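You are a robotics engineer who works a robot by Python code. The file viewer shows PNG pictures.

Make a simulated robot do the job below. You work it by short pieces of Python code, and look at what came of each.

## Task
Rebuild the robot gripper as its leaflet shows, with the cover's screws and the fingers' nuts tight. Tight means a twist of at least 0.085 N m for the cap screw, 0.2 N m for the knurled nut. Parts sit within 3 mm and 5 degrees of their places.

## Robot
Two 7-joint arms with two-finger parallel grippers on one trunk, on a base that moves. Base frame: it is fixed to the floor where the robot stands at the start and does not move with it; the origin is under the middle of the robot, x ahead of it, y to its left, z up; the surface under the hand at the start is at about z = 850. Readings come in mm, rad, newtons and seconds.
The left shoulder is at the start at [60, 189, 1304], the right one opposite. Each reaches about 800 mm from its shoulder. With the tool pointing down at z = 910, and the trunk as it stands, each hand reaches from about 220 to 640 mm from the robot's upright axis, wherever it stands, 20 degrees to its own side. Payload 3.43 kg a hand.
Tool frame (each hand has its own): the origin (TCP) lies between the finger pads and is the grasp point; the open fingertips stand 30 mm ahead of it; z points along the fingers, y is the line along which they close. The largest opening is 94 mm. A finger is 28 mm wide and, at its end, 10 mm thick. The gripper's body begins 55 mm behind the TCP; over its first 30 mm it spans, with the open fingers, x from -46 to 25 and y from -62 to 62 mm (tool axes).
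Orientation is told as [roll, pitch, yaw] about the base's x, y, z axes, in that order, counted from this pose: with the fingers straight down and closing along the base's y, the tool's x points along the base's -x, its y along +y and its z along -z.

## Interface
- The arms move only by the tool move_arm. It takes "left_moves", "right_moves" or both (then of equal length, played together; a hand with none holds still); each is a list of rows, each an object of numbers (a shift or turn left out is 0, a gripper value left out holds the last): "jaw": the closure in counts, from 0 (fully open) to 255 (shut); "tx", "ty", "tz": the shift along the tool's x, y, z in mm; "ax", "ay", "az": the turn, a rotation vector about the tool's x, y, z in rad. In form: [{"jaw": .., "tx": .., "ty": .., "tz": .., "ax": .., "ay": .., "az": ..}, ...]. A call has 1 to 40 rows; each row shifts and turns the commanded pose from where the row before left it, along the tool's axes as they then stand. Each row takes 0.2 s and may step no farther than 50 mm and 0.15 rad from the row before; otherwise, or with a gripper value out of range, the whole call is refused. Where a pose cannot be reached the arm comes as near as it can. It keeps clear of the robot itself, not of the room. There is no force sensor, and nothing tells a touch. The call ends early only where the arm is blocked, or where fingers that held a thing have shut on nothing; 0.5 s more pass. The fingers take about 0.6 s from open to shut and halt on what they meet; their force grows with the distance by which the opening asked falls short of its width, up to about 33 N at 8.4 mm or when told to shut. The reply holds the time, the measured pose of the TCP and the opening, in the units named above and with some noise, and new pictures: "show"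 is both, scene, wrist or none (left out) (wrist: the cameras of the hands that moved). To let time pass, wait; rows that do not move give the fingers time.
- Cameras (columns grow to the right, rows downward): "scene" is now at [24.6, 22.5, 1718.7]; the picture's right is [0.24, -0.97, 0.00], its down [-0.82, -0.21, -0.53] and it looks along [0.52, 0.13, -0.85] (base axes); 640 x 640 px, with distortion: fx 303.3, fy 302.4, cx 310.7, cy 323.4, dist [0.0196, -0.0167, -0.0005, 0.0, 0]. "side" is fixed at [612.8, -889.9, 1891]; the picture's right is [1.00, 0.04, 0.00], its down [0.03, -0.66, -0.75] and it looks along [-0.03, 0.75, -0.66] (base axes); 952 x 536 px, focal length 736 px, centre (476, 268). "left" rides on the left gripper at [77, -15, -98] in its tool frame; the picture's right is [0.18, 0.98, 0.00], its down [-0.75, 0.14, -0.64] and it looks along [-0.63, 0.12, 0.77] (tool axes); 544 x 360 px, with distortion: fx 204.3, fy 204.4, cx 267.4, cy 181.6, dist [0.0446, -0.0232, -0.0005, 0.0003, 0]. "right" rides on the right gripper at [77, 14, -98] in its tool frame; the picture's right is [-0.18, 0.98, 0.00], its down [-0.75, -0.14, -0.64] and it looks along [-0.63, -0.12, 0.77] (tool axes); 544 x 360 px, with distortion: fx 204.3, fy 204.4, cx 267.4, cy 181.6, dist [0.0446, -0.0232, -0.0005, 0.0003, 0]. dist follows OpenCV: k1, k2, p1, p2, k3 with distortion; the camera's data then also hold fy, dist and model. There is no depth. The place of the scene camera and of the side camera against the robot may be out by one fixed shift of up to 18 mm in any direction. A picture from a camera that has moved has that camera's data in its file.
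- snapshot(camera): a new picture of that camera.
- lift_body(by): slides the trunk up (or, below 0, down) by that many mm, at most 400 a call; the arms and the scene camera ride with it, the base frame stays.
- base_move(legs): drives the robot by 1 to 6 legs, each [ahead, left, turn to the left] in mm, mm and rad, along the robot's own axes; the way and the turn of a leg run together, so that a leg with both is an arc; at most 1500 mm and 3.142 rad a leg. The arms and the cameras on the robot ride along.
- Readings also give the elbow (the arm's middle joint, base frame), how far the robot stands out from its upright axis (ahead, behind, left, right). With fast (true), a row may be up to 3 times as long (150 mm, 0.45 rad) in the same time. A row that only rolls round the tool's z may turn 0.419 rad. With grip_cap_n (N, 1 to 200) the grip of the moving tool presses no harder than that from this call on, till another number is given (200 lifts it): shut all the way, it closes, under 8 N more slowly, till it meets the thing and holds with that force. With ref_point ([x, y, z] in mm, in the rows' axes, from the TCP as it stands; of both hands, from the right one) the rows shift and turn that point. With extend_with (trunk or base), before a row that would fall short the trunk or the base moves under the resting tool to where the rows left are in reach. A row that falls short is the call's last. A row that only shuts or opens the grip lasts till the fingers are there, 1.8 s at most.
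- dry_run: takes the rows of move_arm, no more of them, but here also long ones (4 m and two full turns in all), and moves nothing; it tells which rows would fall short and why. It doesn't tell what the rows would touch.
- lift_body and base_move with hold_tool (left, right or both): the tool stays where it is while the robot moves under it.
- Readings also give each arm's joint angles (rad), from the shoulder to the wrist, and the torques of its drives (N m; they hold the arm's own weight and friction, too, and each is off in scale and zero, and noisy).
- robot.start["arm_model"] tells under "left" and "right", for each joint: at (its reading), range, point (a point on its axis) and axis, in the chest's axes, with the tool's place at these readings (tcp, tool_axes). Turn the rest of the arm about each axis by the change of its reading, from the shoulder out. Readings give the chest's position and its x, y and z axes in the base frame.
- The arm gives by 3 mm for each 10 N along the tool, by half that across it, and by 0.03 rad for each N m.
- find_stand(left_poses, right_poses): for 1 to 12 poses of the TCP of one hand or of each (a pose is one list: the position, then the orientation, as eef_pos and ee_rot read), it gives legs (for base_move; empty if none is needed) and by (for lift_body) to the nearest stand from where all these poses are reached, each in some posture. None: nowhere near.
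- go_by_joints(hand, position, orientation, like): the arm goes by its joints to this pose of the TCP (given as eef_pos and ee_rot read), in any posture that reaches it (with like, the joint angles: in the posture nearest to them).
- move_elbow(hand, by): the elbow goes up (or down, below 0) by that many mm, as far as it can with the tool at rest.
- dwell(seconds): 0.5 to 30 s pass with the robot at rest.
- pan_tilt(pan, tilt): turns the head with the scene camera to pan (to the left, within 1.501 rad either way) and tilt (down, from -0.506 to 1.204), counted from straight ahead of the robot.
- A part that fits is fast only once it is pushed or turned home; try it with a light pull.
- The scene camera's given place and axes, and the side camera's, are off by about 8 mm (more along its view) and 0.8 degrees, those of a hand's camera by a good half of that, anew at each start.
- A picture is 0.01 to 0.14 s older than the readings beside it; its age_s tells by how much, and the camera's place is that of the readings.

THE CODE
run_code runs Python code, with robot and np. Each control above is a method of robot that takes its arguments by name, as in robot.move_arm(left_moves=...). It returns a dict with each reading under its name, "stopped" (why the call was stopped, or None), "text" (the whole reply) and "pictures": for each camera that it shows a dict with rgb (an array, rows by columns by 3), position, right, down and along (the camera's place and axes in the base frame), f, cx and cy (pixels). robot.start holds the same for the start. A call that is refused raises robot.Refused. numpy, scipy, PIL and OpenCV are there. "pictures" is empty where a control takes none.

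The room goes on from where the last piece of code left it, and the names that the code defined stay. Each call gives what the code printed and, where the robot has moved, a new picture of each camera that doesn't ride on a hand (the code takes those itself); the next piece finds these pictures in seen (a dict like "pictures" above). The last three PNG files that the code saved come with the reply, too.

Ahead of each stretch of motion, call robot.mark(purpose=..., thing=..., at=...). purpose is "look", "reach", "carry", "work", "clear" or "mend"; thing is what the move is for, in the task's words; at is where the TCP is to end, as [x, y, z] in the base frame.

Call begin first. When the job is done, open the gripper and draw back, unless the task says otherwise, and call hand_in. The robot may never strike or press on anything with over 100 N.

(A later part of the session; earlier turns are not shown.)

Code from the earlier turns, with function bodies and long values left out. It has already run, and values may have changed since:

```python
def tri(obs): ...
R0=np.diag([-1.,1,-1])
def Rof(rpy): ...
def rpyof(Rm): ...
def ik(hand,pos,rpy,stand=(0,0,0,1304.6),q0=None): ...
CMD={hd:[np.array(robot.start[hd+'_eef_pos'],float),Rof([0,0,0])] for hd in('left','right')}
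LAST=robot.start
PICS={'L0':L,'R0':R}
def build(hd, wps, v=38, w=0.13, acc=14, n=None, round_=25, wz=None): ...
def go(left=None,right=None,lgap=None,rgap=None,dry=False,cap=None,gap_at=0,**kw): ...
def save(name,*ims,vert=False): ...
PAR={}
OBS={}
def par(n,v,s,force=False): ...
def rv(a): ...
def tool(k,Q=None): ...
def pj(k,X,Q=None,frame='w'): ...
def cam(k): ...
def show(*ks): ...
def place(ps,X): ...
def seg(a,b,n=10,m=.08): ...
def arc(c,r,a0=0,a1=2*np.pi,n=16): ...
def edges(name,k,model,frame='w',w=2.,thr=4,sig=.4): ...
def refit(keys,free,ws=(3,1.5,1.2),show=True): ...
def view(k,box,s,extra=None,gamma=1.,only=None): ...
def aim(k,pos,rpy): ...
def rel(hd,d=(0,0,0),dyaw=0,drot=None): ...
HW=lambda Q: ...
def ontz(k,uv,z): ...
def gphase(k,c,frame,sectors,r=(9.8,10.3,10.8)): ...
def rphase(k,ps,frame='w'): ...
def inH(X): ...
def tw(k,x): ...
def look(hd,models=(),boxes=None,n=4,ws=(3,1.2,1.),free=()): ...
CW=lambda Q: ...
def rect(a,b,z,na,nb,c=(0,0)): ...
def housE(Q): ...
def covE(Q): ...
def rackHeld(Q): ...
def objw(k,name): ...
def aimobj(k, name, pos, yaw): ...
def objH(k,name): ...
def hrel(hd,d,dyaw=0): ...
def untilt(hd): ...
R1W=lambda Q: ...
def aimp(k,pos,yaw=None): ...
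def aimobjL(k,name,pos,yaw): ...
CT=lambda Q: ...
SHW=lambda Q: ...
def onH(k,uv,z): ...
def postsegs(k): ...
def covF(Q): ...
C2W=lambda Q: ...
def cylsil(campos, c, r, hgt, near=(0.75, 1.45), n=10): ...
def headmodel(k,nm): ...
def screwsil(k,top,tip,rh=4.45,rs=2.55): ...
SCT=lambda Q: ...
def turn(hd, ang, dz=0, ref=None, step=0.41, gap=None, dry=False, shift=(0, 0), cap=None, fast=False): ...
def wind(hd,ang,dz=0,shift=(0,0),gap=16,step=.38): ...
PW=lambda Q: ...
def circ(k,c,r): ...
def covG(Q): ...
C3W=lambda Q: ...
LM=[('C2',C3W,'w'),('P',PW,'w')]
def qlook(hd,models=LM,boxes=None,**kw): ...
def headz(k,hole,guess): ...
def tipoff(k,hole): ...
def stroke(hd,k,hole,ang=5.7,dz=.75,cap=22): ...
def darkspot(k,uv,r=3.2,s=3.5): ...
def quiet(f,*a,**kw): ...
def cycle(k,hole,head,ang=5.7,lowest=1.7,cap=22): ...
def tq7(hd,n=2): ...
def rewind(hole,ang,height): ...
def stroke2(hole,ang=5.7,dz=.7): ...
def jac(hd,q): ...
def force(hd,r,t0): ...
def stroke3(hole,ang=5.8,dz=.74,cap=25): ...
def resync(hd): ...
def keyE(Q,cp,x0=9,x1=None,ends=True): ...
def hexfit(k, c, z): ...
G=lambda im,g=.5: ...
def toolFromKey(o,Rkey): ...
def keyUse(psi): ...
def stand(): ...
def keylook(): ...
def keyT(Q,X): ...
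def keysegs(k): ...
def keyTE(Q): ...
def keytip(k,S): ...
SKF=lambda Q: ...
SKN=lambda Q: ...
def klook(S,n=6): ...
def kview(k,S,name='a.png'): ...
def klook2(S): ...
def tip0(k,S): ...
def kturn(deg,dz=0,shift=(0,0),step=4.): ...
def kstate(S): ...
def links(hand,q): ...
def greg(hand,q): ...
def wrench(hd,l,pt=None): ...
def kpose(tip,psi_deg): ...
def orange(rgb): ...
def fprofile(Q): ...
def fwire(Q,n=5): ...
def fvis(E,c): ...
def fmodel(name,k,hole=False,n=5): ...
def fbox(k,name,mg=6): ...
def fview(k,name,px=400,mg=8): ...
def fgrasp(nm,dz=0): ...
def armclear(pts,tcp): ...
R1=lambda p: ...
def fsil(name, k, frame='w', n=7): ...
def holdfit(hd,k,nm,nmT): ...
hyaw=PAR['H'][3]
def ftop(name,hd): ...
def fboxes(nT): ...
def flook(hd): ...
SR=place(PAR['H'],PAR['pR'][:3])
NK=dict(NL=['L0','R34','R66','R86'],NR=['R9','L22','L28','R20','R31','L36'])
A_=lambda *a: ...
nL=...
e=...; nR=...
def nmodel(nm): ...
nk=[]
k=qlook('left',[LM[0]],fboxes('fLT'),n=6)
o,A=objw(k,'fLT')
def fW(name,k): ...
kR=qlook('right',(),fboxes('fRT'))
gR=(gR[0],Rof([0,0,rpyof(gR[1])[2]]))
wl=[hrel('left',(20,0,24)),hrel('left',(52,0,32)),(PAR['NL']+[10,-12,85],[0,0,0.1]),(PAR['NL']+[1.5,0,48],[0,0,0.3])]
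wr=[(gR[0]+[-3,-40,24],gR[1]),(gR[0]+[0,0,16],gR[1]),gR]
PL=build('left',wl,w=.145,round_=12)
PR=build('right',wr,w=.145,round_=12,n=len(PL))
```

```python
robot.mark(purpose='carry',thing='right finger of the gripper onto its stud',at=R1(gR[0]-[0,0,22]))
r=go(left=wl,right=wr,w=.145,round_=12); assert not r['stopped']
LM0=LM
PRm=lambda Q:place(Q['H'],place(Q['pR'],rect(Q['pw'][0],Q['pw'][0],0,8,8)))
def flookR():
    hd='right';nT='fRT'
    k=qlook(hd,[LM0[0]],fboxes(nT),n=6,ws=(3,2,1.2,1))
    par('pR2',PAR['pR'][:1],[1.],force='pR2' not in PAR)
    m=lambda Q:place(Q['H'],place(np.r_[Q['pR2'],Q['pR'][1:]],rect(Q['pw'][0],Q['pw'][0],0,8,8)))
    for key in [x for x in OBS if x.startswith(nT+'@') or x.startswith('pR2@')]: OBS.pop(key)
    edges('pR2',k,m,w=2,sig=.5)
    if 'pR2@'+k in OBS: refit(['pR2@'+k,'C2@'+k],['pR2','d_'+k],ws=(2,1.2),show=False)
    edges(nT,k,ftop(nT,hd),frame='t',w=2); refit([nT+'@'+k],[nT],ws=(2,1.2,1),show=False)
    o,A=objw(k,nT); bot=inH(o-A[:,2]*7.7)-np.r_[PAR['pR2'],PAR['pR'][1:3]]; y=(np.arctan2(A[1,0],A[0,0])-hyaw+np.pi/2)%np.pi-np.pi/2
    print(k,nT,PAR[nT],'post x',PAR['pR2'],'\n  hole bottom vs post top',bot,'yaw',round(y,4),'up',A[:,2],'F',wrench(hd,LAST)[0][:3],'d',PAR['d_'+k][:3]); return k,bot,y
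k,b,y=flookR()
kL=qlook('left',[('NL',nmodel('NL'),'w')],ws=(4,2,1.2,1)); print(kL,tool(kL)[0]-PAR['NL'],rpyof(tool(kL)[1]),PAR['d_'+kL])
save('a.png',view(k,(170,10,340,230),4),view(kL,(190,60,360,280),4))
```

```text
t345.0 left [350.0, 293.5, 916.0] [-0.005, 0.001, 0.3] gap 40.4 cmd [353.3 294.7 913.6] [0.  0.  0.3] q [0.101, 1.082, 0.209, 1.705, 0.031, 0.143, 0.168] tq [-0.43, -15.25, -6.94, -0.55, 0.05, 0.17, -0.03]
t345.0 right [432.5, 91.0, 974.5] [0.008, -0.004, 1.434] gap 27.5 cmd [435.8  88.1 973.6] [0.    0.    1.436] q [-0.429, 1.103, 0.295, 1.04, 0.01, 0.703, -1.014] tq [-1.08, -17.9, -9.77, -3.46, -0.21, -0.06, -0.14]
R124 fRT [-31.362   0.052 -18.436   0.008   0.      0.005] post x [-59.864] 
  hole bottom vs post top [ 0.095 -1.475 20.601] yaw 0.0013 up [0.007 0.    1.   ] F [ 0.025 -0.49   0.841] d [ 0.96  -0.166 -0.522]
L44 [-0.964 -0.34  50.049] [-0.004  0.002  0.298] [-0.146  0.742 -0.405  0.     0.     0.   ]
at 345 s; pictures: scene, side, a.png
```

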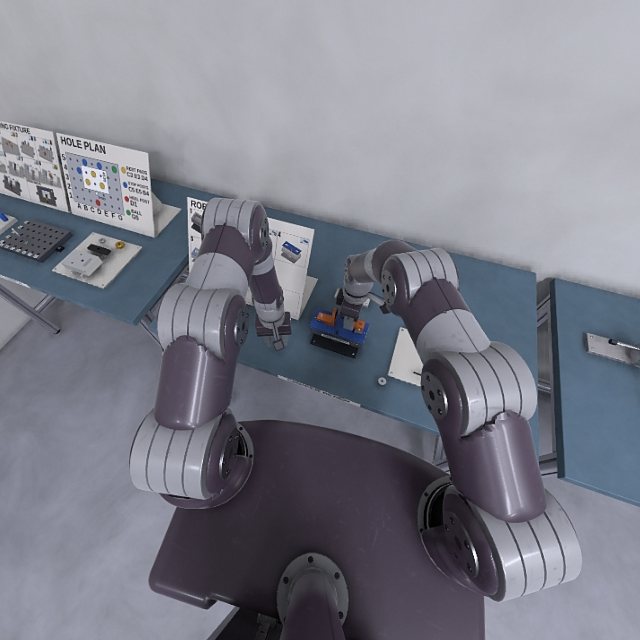

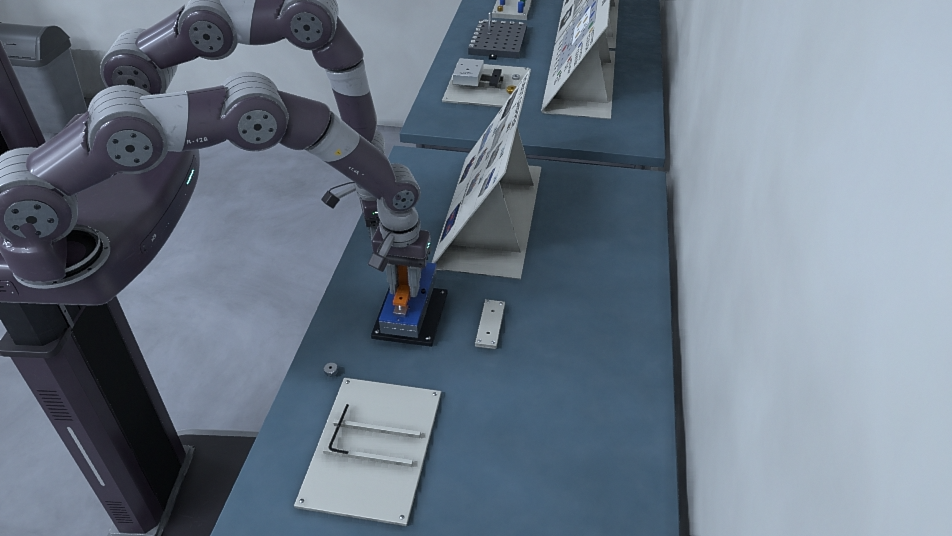

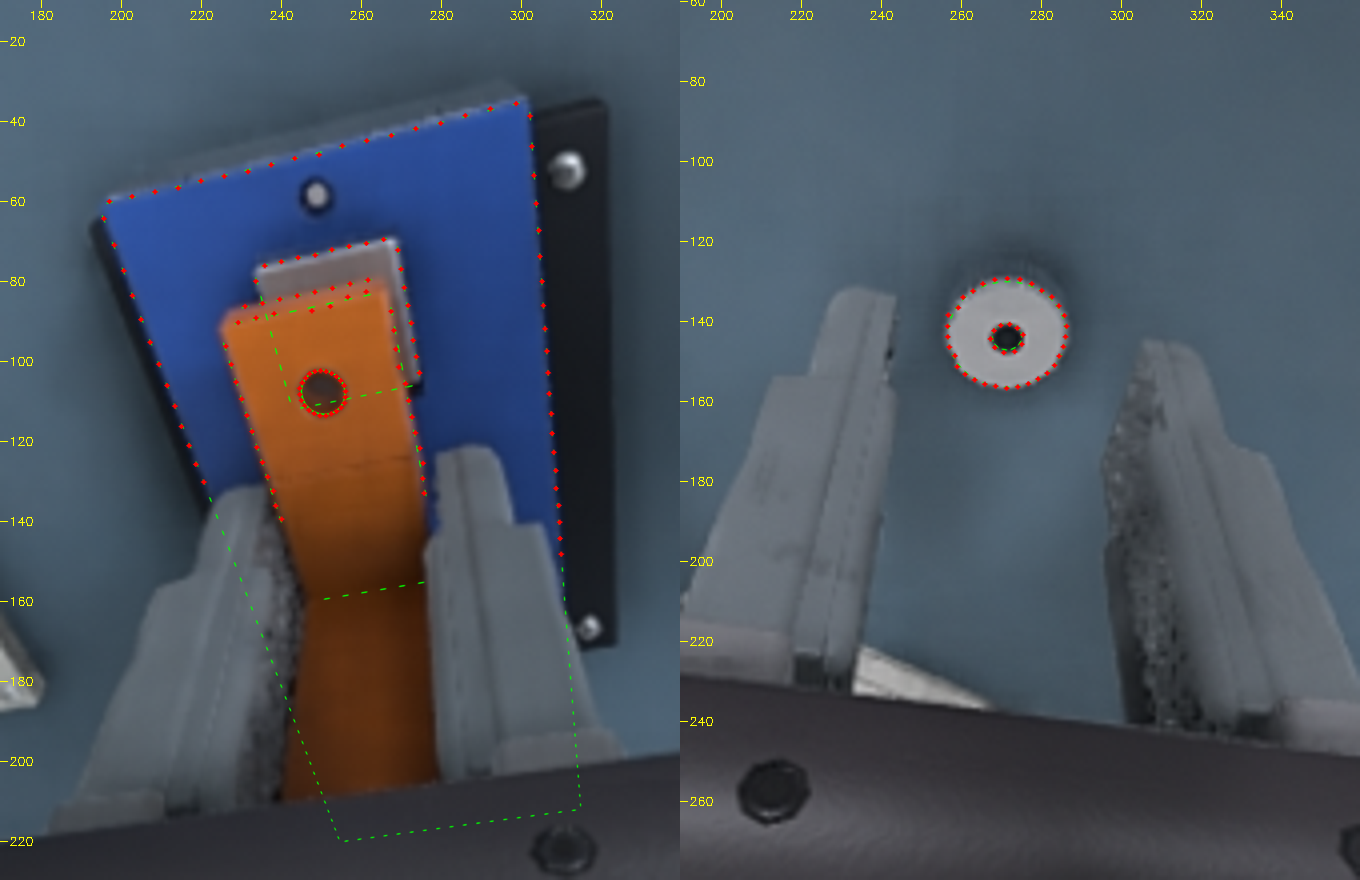

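```python
gL=aim(kL,PAR['NL']+[0,0,20.5],[0,0,0.3]); gL=(gL[0],CMD['left'][1])
r=go(left=[gL],right=[hrel('right',(-.1,1.45,-3.8))],acc=6,lgap=34)
k,b,y=flookR()
kL=qlook('left',[('NL',nmodel('NL'),'w')],ws=(4,2,1.2,1)); print(kL,(tool(kL)[0]-PAR['NL']),(PAR['NL']-tool(kL)[0])@tool(kL)[1],rpyof(tool(kL)[1]),PAR['d_'+kL])
save('a.png',view(k,(170,10,340,230),4),view(kL,(190,60,360,280),4))
```

```text
t346.3 left [351.8, 296.2, 886.6] [-0.005, 0.003, 0.3] gap 33.6 cmd [354.2 295.  884.1] [0.  0.  0.3] q [0.108, 1.176, 0.215, 1.621, 0.04, 0.129, 0.154] tq [-0.52, -15.44, -6.21, -0.35, 0.06, 0.04, -0.02]
t346.3 right [431.6, 90.5, 970.4] [0.008, -0.004, 1.434] gap 27.5 cmd [434.4  88.2 969.8] [0.    0.    1.436] q [-0.433, 1.105, 0.3, 1.044, 0.01, 0.693, -1.011] tq [-0.96, -17.99, -9.42, -3.41, -0.07, -0.07, -0.17]
R125 fRT [-31.394   0.099 -18.299   0.004   0.      0.007] post x [-59.917] 
  hole bottom vs post top [ 0.952  0.608 17.286] yaw -0.003 up [0.008 0.002 1.   ] F [-0.155  0.009  0.471] d [ 0.647  0.943 -0.31 ]
L45 [ 0.277  2.206 20.648] [ 0.853 -1.921 20.661] [-0.005  0.003  0.298] [ 0.137  0.074 -0.08  -0.    -0.     0.   ]
at 346 s; pictures: scene, side, a.png
```

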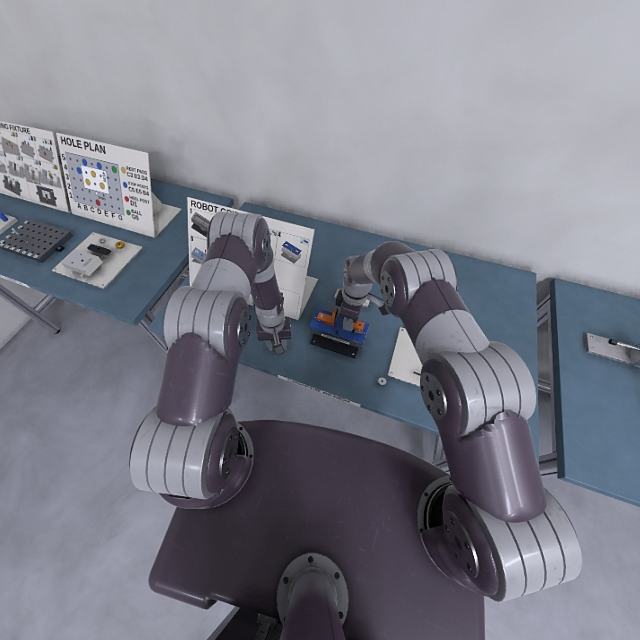

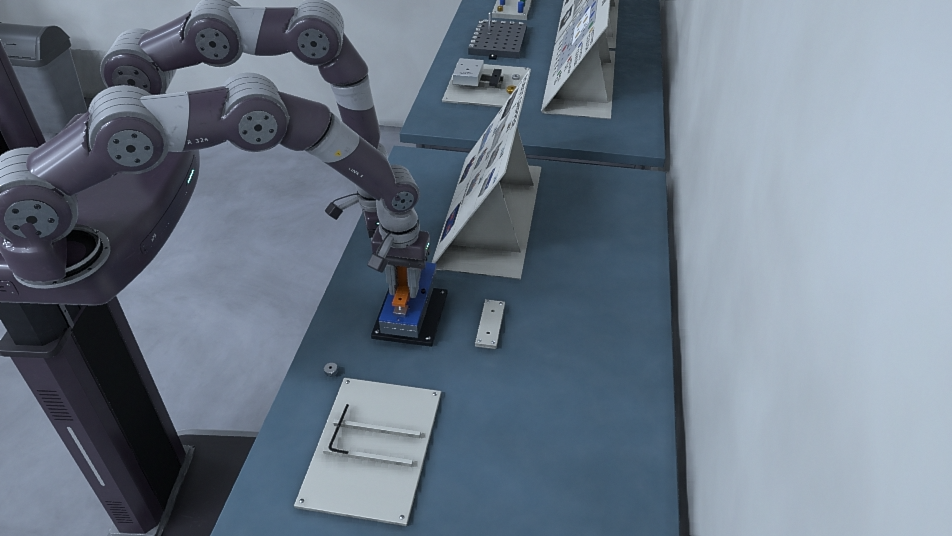

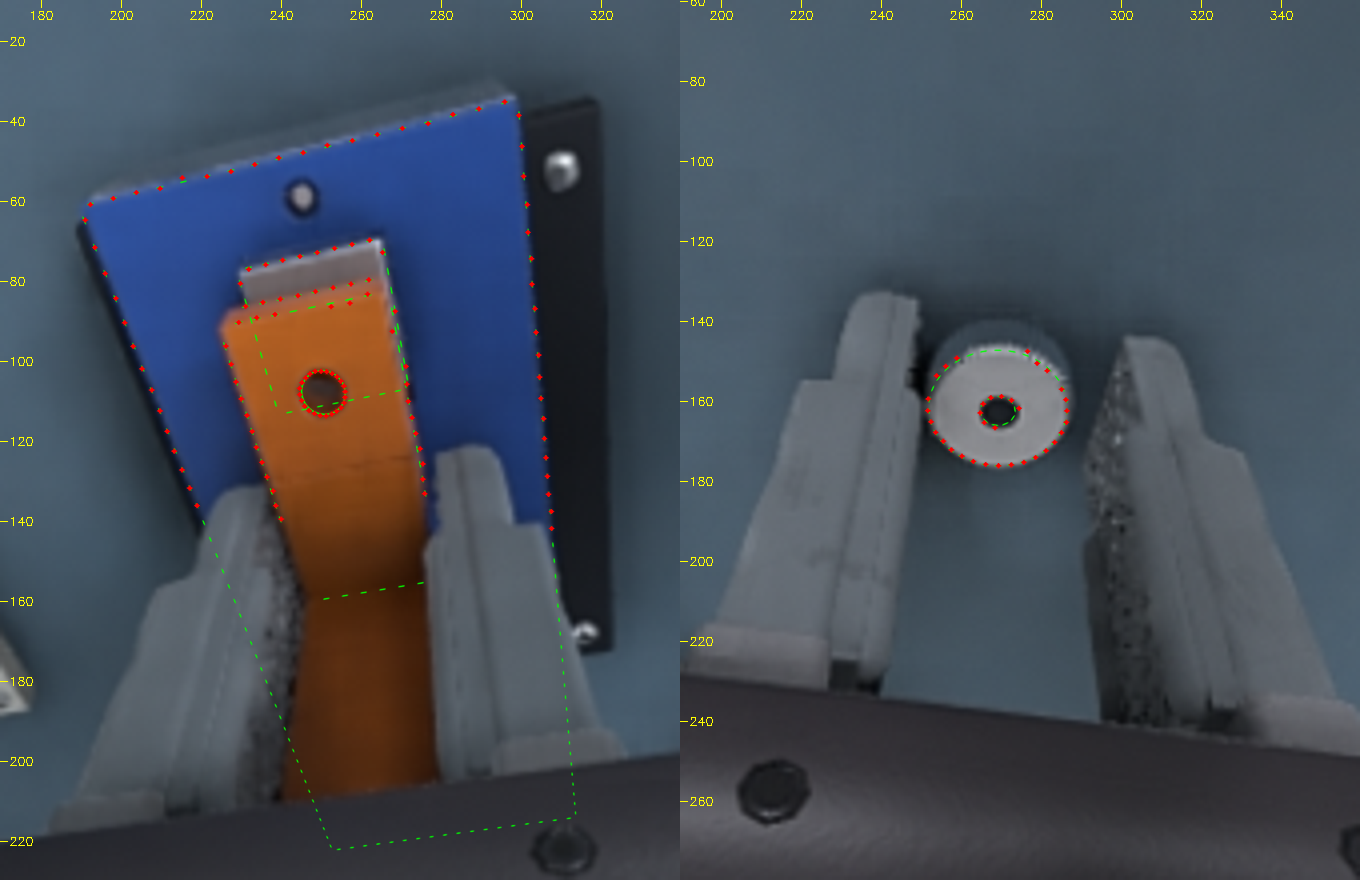

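```python
r=quiet(go,left=[rel('left',(-.3,-1.7,0))],right=[hrel('right',(-.75,-.5,-1.)),hrel('right',(-.75,-.5,-3.))],n=3,round_=.3)
k,b,y=flookR()
kL=qlook('left',[('NL',nmodel('NL'),'w')],ws=(4,2,1.2,1)); print(kL,(tool(kL)[0]-PAR['NL']),(PAR['NL']-tool(kL)[0])@tool(kL)[1],rpyof(tool(kL)[1]),PAR['d_'+kL])
save('a.png',view(k,(170,10,340,230),4),view(kL,(190,60,360,280),4))
```

```text
R126 fRT [-31.4     0.014 -18.478   0.01    0.      0.005] post x [-59.8] 
  hole bottom vs post top [-0.139 -0.264 14.693] yaw 0.0038 up [ 0.008 -0.001  1.   ] F [-0.056  0.799  0.197] d [ 0.722 -0.271 -1.345]
L46 [-0.471 -0.384 20.616] [-0.624  0.321 20.613] [-0.005  0.003  0.299] [ 0.03  -0.141  0.589  0.    -0.     0.   ]
at 347 s; pictures: scene, side, a.png
```

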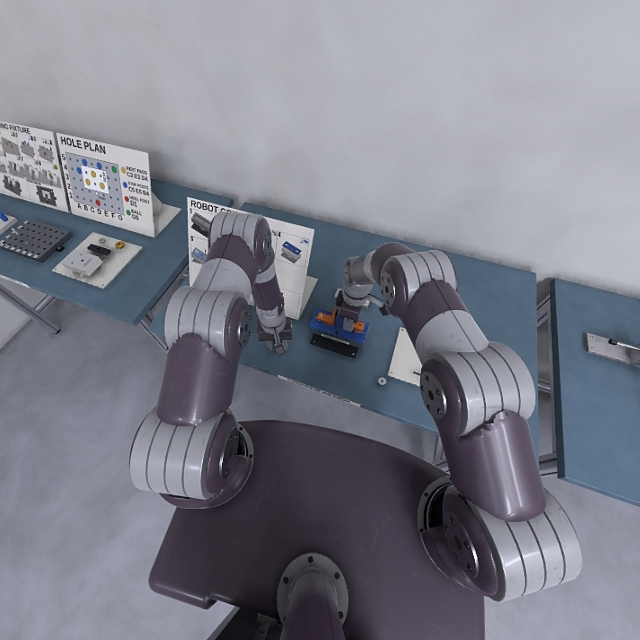

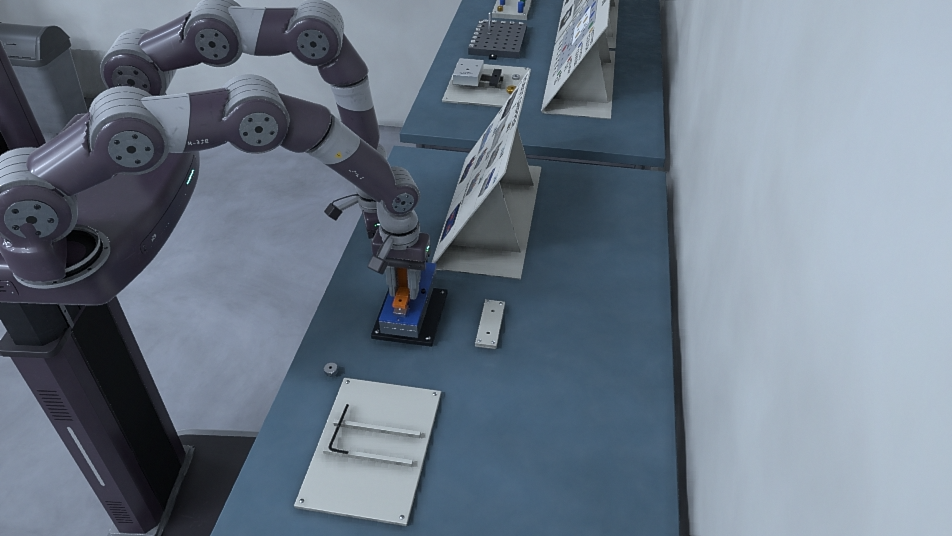

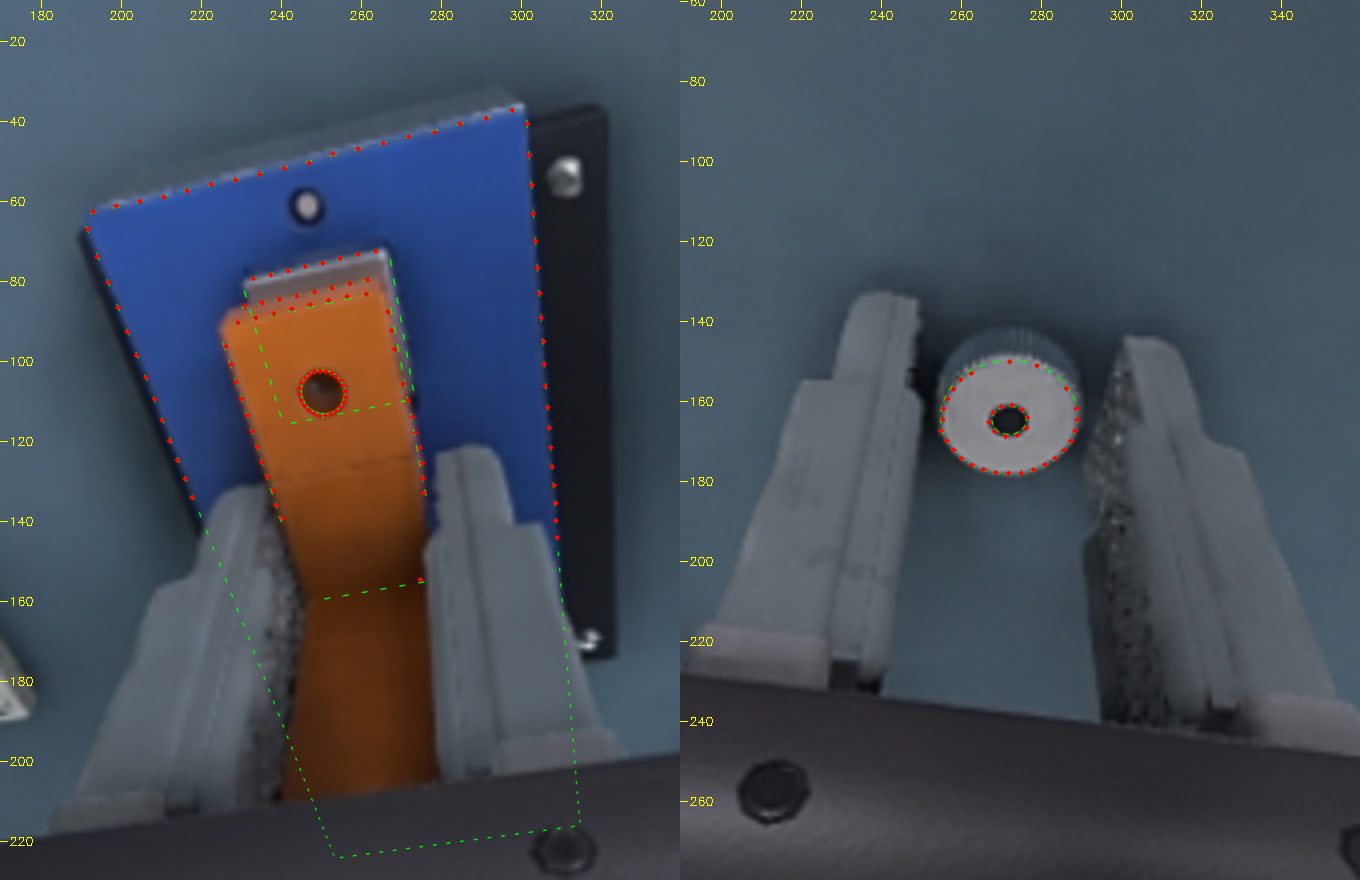

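```python
r=quiet(go,left=[rel('left')],lgap=0,right=[hrel('right',(.1,.15,-3.7))],n=3)
k,b,y=flookR()
if b[2]<12 and wrench('right',LAST)[0][2]>-3.5:
    r=quiet(go,right=[hrel('right',(.15-b[0]*.6,-b[1]*.6,-5))],n=2); k,b,y=flookR()
    if b[2]<7 and wrench('right',LAST)[0][2]>-3.5:
        r=quiet(go,right=[hrel('right',(-b[0]*.6,-b[1]*.6,-b[2]+.3))],n=3); k,b,y=flookR()
print(LAST['left_finger_gap'])
save('a.png',view(k,(170,10,340,230),4))
```

```text
R127 fRT [-31.45    0.093 -18.424   0.011   0.      0.002] post x [-59.708] 
  hole bottom vs post top [-0.571 -0.362 10.348] yaw 0.0032 up [ 0.008 -0.003  1.   ] F [ 1.422 -0.109  0.753] d [ 0.995  1.082 -1.042]
R128 fRT [-31.435   0.099 -18.45    0.012  -0.     -0.   ] post x [-59.528] 
  hole bottom vs post top [0.067 0.345 6.134] yaw 0.0062 up [ 0.005 -0.006  1.   ] F [-0.169  0.99  -0.367] d [ 0.367  0.53  -1.028]
R129 fRT [-31.489   0.42  -18.115   0.005  -0.001  -0.003] post x [-59.444] 
  hole bottom vs post top [ 1.207 -0.132  2.004] yaw -0.0015 up [ 0.005 -0.006  1.   ] F [ 1.141  1.38  -2.455] d [ 0.199  0.344 -0.61 ]
23.8
at 350 s; pictures: scene, side, a.png
```

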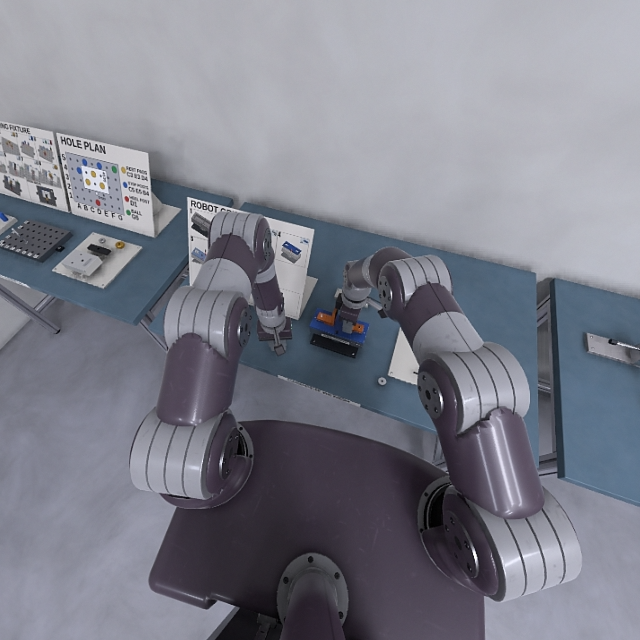

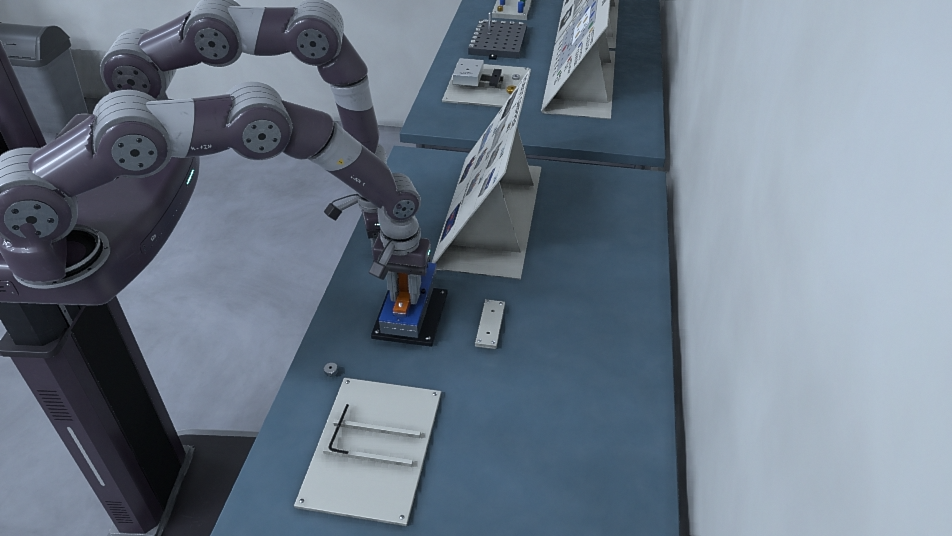

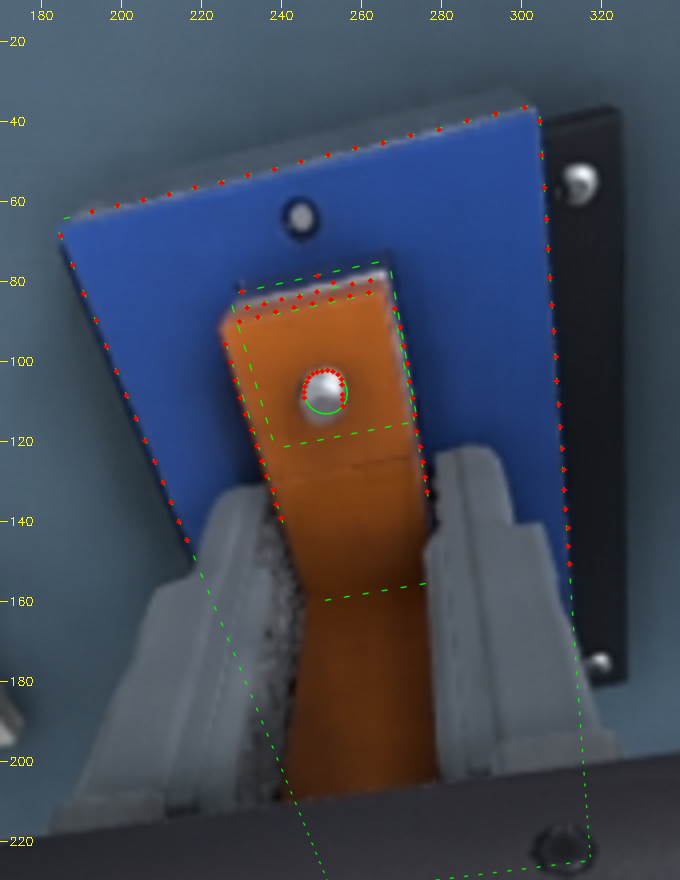

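```python
r=quiet(go,right=[hrel('right',(-1.3,0,-1.2))],n=3); k,b,y=flookR(); print(b+np.r_[PAR['pR2'],0,0])
save('a.png',view(k,(200,40,310,170),7))
```

```text
R130 fRT [-31.806   0.307 -18.136   0.009  -0.001   0.013] post x [-59.444] 
  hole bottom vs post top [ 0.363 -0.27   1.992] yaw 0.0024 up [0.004 0.01  1.   ] F [ 1.061 -2.743 -4.135] d [ 0.219  0.338 -0.558]
[-59.081  -0.27    1.992]
at 351 s; pictures: scene, side, a.png
```

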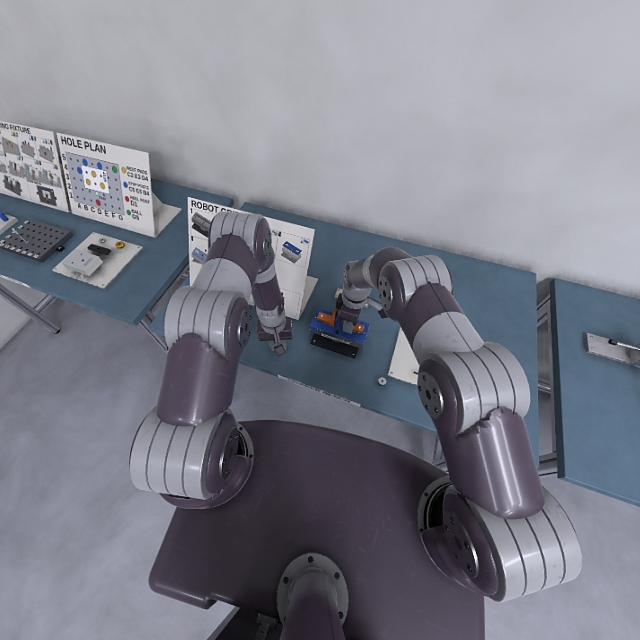

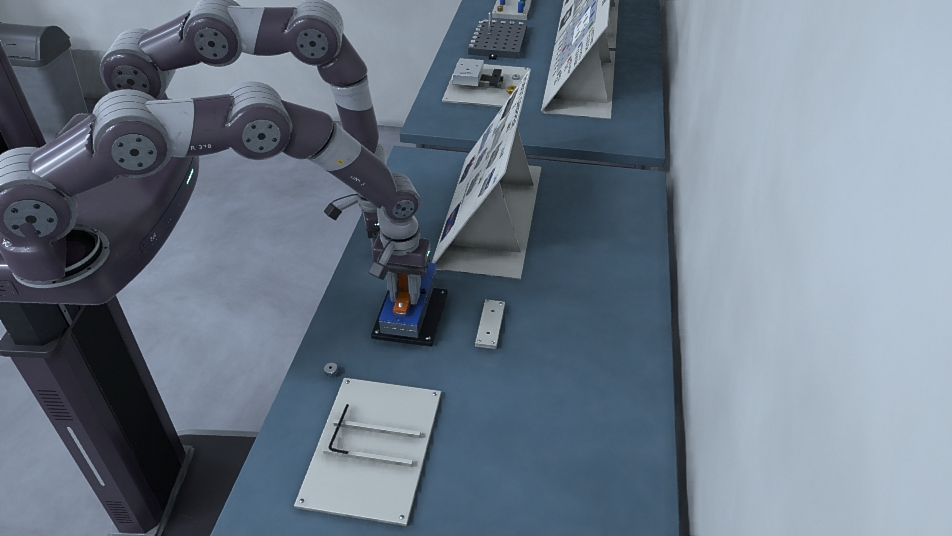

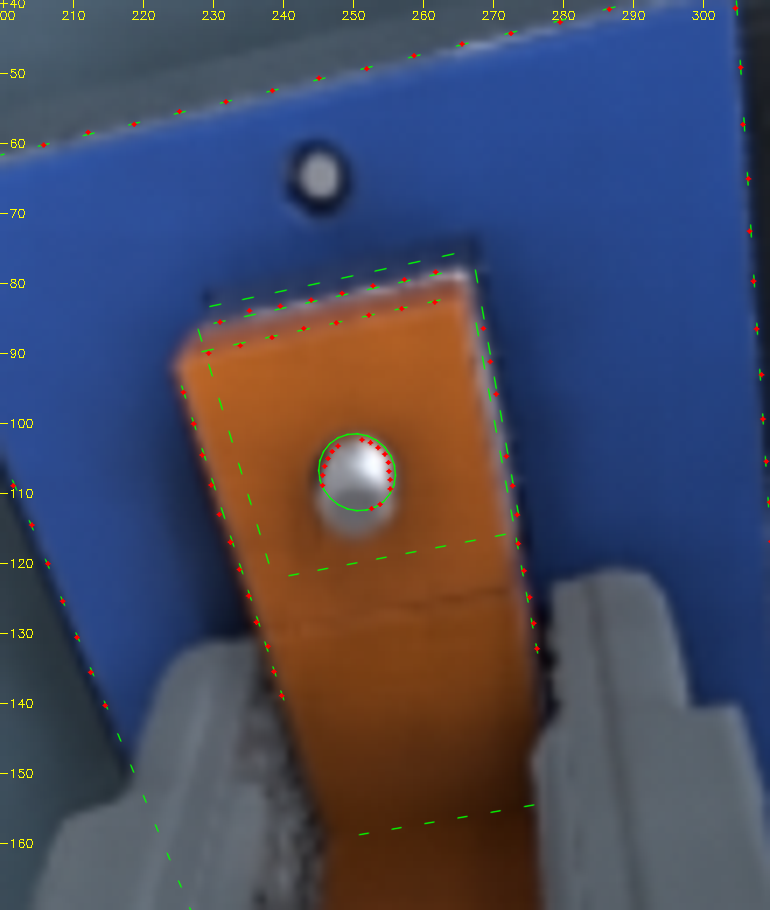

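```python
robot.mark(purpose='clear',thing='right finger of the gripper',at=R1(hrel('right',(-52,0,32))[0]))
r=quiet(go,right=[rel('right',(0,0,1.0))],rgap=40,n=2); print(LAST['right_finger_gap'])
k=qlook('right',[LM[0]],fboxes('fRT'),n=6)
o,A=objw(k,'fRT'); par('GR',np.r_[o[:2],935.2,hyaw,0,0],[1,1,1.,.03,.01,.02],force=True); PICS[k]['boxes']=[]
edges('GR',k,fW('GR',k),w=3); refit(['GR@'+k],['GR'],ws=(3,2,1.2,1)); print(inH(PAR['GR'][:3]),PAR['GR'][3]-hyaw,PAR['GR'][4:],inH(tool(k)[0]))
kL=qlook('left',()); par('nLT',[0,0,-20.6],[1,1,.3],force=True)
def nutT(nT): return lambda Q:np.concatenate([arc(Q[nT],Q['nd'][0],-1.9,1.9,n=24),arc(Q[nT],Q['nd'][1],n=16)])@R0
edges('nLT',kL,nutT('nLT'),frame='t',w=2); refit(['nLT@'+kL],['nLT'],ws=(2,1.2,1)); show('nLT')
save('a.png',view(k,(180,30,330,220),5),view(kL,(235,125,310,200),12))
q=np.array(LAST['right_joint angles']); print(q)
for z in(950,915,886):
    for q3 in(.3,.6):
        qq=q.copy(); qq[2]=q3; print(z,ik('right',np.r_[PAR['NR'][:2],z],[0,0,2.0],stand(),qq)[0].round(2))
```

```text
40.7
{'GR@R131': (43, 0.19)}
[-61.714  -0.38   23.602] 0.002045994533650841 [-0.    -0.016] [-29.153  -0.916  40.658]
{'nLT@L47': (33, 0.2)}
nLT [  0.794  -0.229 -20.511] sd [0.233 0.11  0.284]
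[-0.431  1.154  0.298  1.011  0.003  0.681 -1.009]
950 [-0.25  0.74  0.63  1.62 -0.    0.15 -1.74]
950 [-0.25  0.64  0.82  1.48 -0.    0.21 -1.74]
915 [-0.25  0.84  0.65  1.53 -0.01  0.12 -1.74]
915 [-0.25  0.75  0.84  1.39 -0.    0.17 -1.74]
886 [-0.25  0.94  0.66  1.46 -0.01  0.09 -1.74]
886 [-0.25  0.84  0.85  1.31 -0.01  0.14 -1.74]
at 352 s; pictures: scene, side, a.png
```

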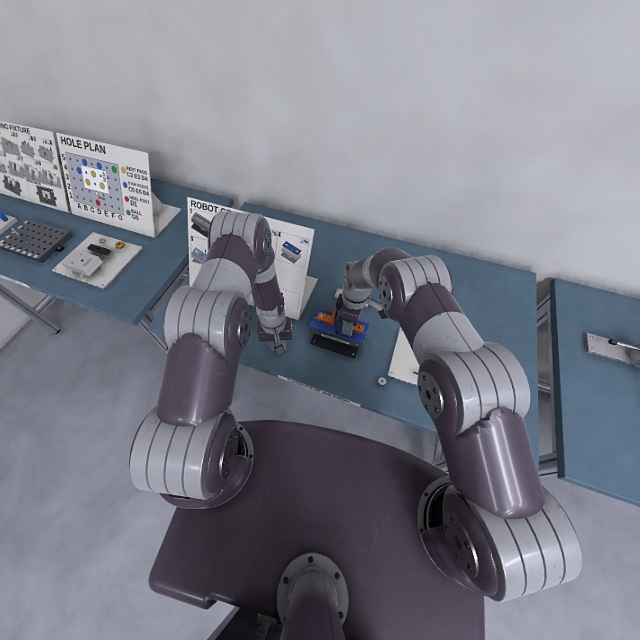

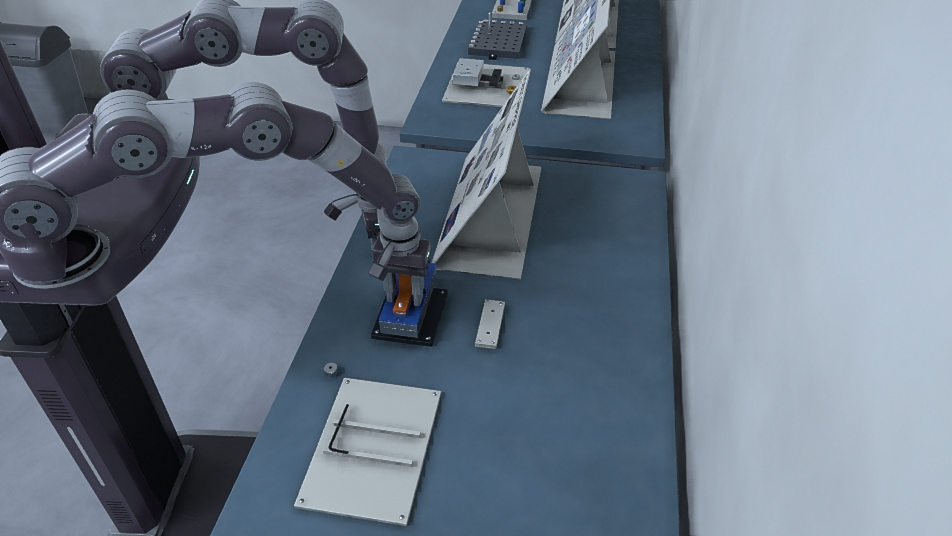

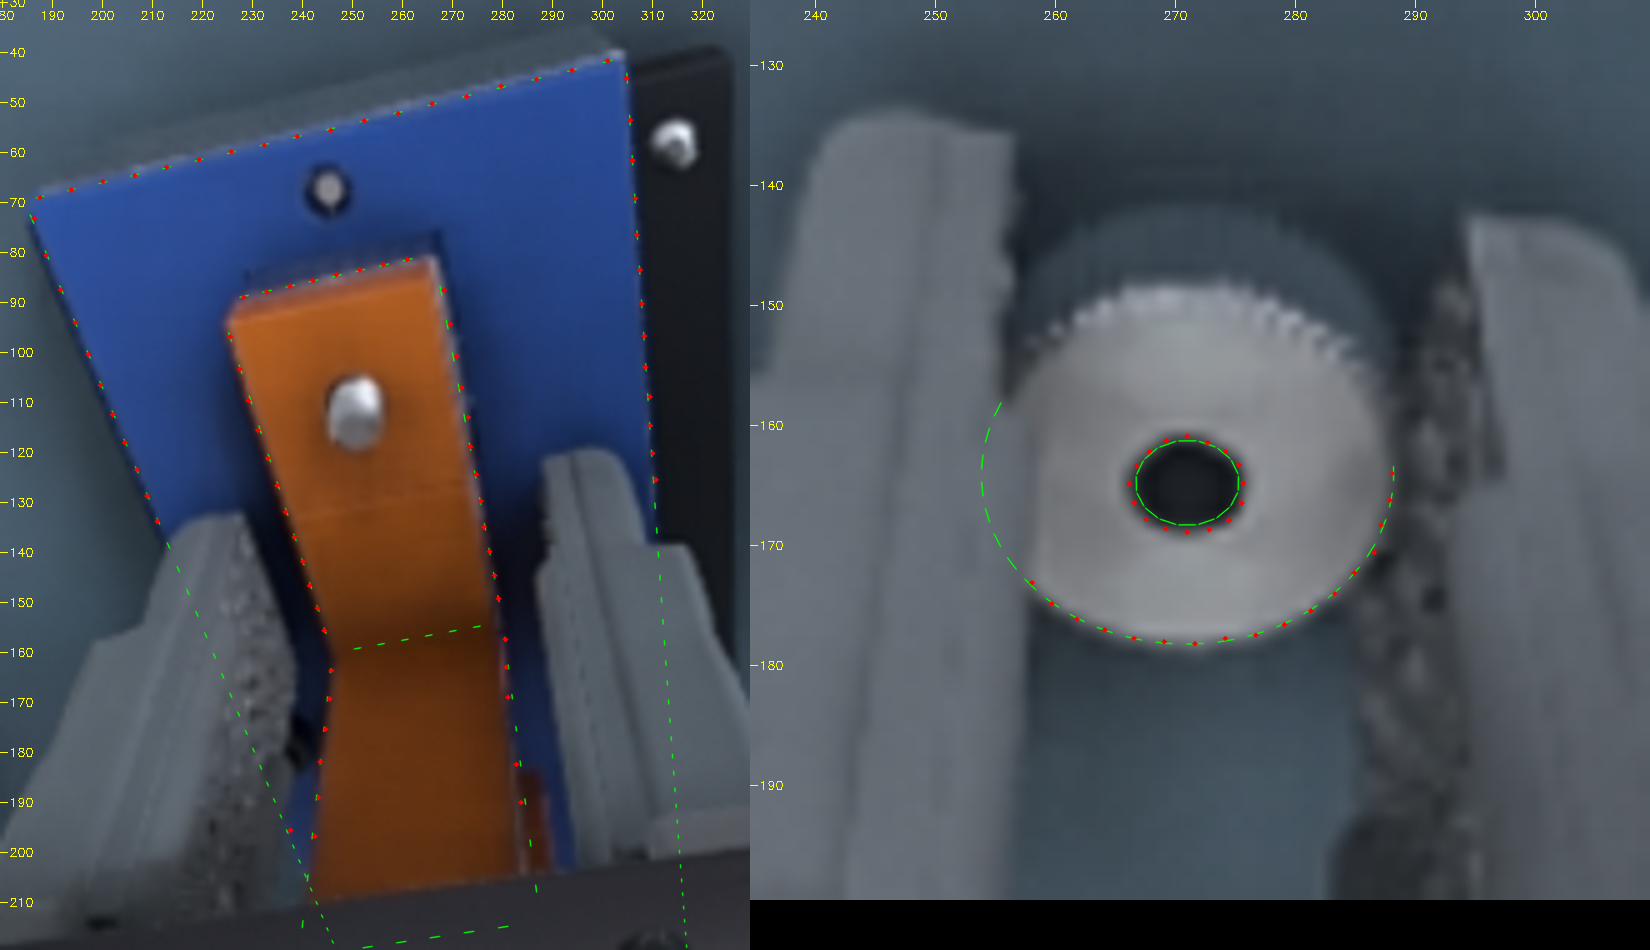

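```python
HW=lambda x,y,z:place(PAR['H'],[x,y,z])
offL=CMD['left'][0]-tool(kL)[0]; offR=CMD['right'][0]-tool(k)[0]; print(offL,offR)
hv=HW(61,0,29.6+35.5+22)+offL
wl=[rel('left',(0,0,35)),(CMD['left'][0]+[25,-25,110],[0,0,1.3]),(HW(76,8,29.6+35.5+30)+offL,[0,0,2.62]),(hv,[0,0,2.68])]
wr=[hrel('right',(-20,0,24)),hrel('right',(-55,0,32)),(PAR['NR']+offR+[14,8,88],[0,0,2.25]),(PAR['NR']+offR+[0,0,48],[0,0,2.35])]
go(left=wl,right=wr,w=.145,round_=12,dry=True)
PL=build('left',wl,w=.145,round_=12); PR=build('right',wr,w=.145,round_=12,n=len(PL))
q=np.array(LAST['right_joint angles']); ql=np.array(LAST['left_joint angles'])
for a,b in zip(PL,PR):
    q=ik('right',b[0],rpyof(b[1]),stand(),q)[0]; ql=ik('left',a[0],rpyof(a[1]),stand(),ql)[0]
    print(inH(a[0]).round(0),round(rpyof(a[1])[2],2),ql[4:].round(2),inH(b[0]).round(0),round(rpyof(b[1])[2],2),q[4:].round(2),round(np.linalg.norm(a[0]+a[1]@[90,-15,-100]-(b[0]+[0,0,100]))))
```

```text
[ 2.771 -0.6   -3.447] [ 1.503 -3.41  -1.955]
20 every row is in reach
[162. 104. -16.] 0.3 [0.01 0.15 0.2 ] [-37.  -3.  44.] 1.44 [-0.    0.68 -1.02] 242
[162. 103.   6.] 0.32 [0.01 0.17 0.22] [-45.  -3.  54.] 1.44 [-0.    0.67 -1.03] 242
[159.  99.  18.] 0.46 [0.01 0.19 0.37] [-59.  -3.  64.] 1.44 [-0.    0.66 -1.06] 234
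[156.  96.  28.] 0.6 [0.01 0.21 0.52] [-76.  -3.  68.] 1.44 [-0.    0.63 -1.09] 227
[153.  92.  38.] 0.74 [0.   0.24 0.67] [-89.   0.  70.] 1.46 [-0.    0.6  -1.13] 216
[150.  88.  49.] 0.87 [0.   0.26 0.81] [-96.   8.  67.] 1.53 [-0.    0.57 -1.21] 199
[147.  84.  59.] 1.01 [0.   0.29 0.96] [-102.   16.   64.] 1.59 [-0.    0.53 -1.28] 185
[144.  80.  70.] 1.15 [0.   0.31 1.11] [-108.   24.   62.] 1.66 [-0.    0.5  -1.35] 175
[141.  76.  79.] 1.29 [0.   0.34 1.26] [-114.   32.   59.] 1.73 [-0.    0.46 -1.42] 170
[134.  69.  82.] 1.43 [0.   0.36 1.42] [-121.   40.   56.] 1.8 [-0.    0.43 -1.5 ] 167
[127.  62.  83.] 1.57 [0.   0.38 1.57] [-127.   48.   54.] 1.87 [-0.    0.39 -1.57] 170
[121.  54.  84.] 1.71 [0.   0.4  1.73] [-133.   56.   51.] 1.93 [-0.    0.36 -1.64] 178
[114.  47.  85.] 1.85 [0.   0.43 1.89] [-139.   64.   48.] 2.0 [-0.    0.33 -1.72] 192
[107.  39.  86.] 1.98 [0.   0.45 2.04] [-146.   72.   45.] 2.07 [-0.    0.3  -1.79] 209
[100.  32.  88.] 2.12 [0.   0.48 2.2 ] [-152.   80.   43.] 2.14 [-0.    0.26 -1.87] 228
[93. 24. 89.] 2.26 [0.   0.5  2.35] [-158.   88.   40.] 2.2 [-0.    0.23 -1.94] 249
[87. 17. 90.] 2.4 [0.   0.53 2.51] [-164.   95.   32.] 2.26 [-0.    0.2  -2.01] 271
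[80. 10. 91.] 2.54 [0.   0.55 2.66] [-168.  100.   16.] 2.3 [-0.    0.16 -2.05] 292
[71.  3. 89.] 2.64 [0.   0.57 2.78] [-171.  104.    4.] 2.33 [-0.01  0.13 -2.09] 305
[61. -3. 84.] 2.68 [0.   0.59 2.84] [-172.  106.   -2.] 2.35 [-0.01  0.12 -2.1 ] 307
at 352 s; pictures: scene, side
```

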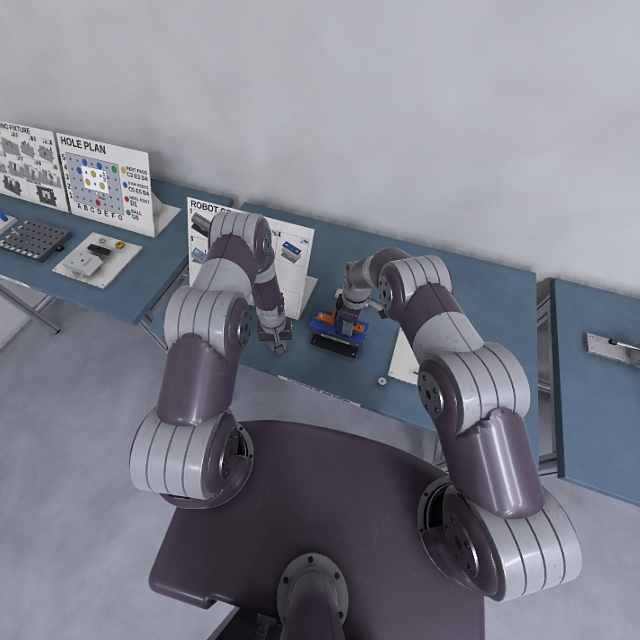

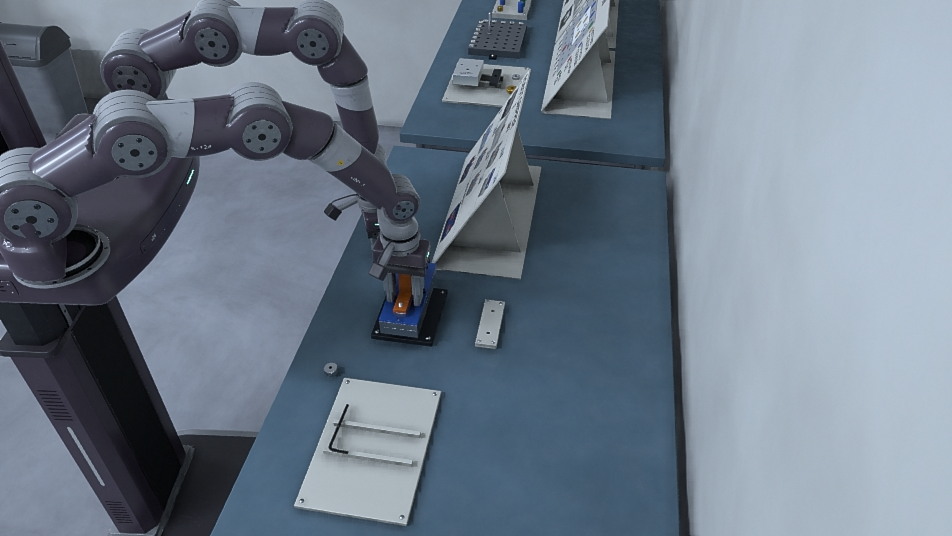

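```python
robot.mark(purpose='carry',thing='first knurled nut onto its stud',at=R1(HW(59,0,29.6+35.5)))
r=go(left=wl,right=wr,w=.145,round_=12); assert not r['stopped']
NB=[([-13.5,-13.5,19],[13.5,13.5,32])]
k=qlook('left',[LM[0]],NB,n=6,ws=(3,2,1.2,1)); print(k,inH(tool(k)[0]),rpyof(tool(k)[1]),PAR['d_'+k])
kR=qlook('right',[('NR',nmodel('NR'),'w')],ws=(4,2,1.2,1)); print(kR,tool(kR)[0]-PAR['NR'],rpyof(tool(kR)[1]),PAR['d_'+kR])
save('a.png',view(k,(60,20,400,240),5)); save('b.png',view(kR,(140,40,400,220),4))
```

```text
t356.9 left [442.4, 179.7, 999.6] [-0.002, 0.002, 2.671] gap 23.8 cmd [446.6 179.  997.1] [0.   0.   2.68] q [-0.164, 1.058, 0.072, 1.442, -0.003, 0.564, 2.841] tq [-0.31, -17.53, -8.44, -2.49, 0.04, 0.0, -0.04]
t356.9 right [304.8, -34.6, 913.8] [0.001, -0.004, 2.344] gap 40.7 cmd [308.7 -37.8 911.5] [0.   0.   2.35] q [-0.258, 0.824, 0.681, 1.525, 0.023, 0.112, -2.11] tq [-1.49, -13.73, -6.51, -1.03, -0.18, -0.14, -0.13]
L48 [59.736  2.101 85.997] [-0.003  0.004  2.672] [-1.02  -0.556 -0.333 -0.    -0.     0.   ]
R132 [-1.015  0.024 48.622] [ 0.    -0.004  2.345] [ 1.129  0.239 -0.274  0.    -0.     0.   ]
at 357 s; pictures: scene, side, a.png, b.png
```

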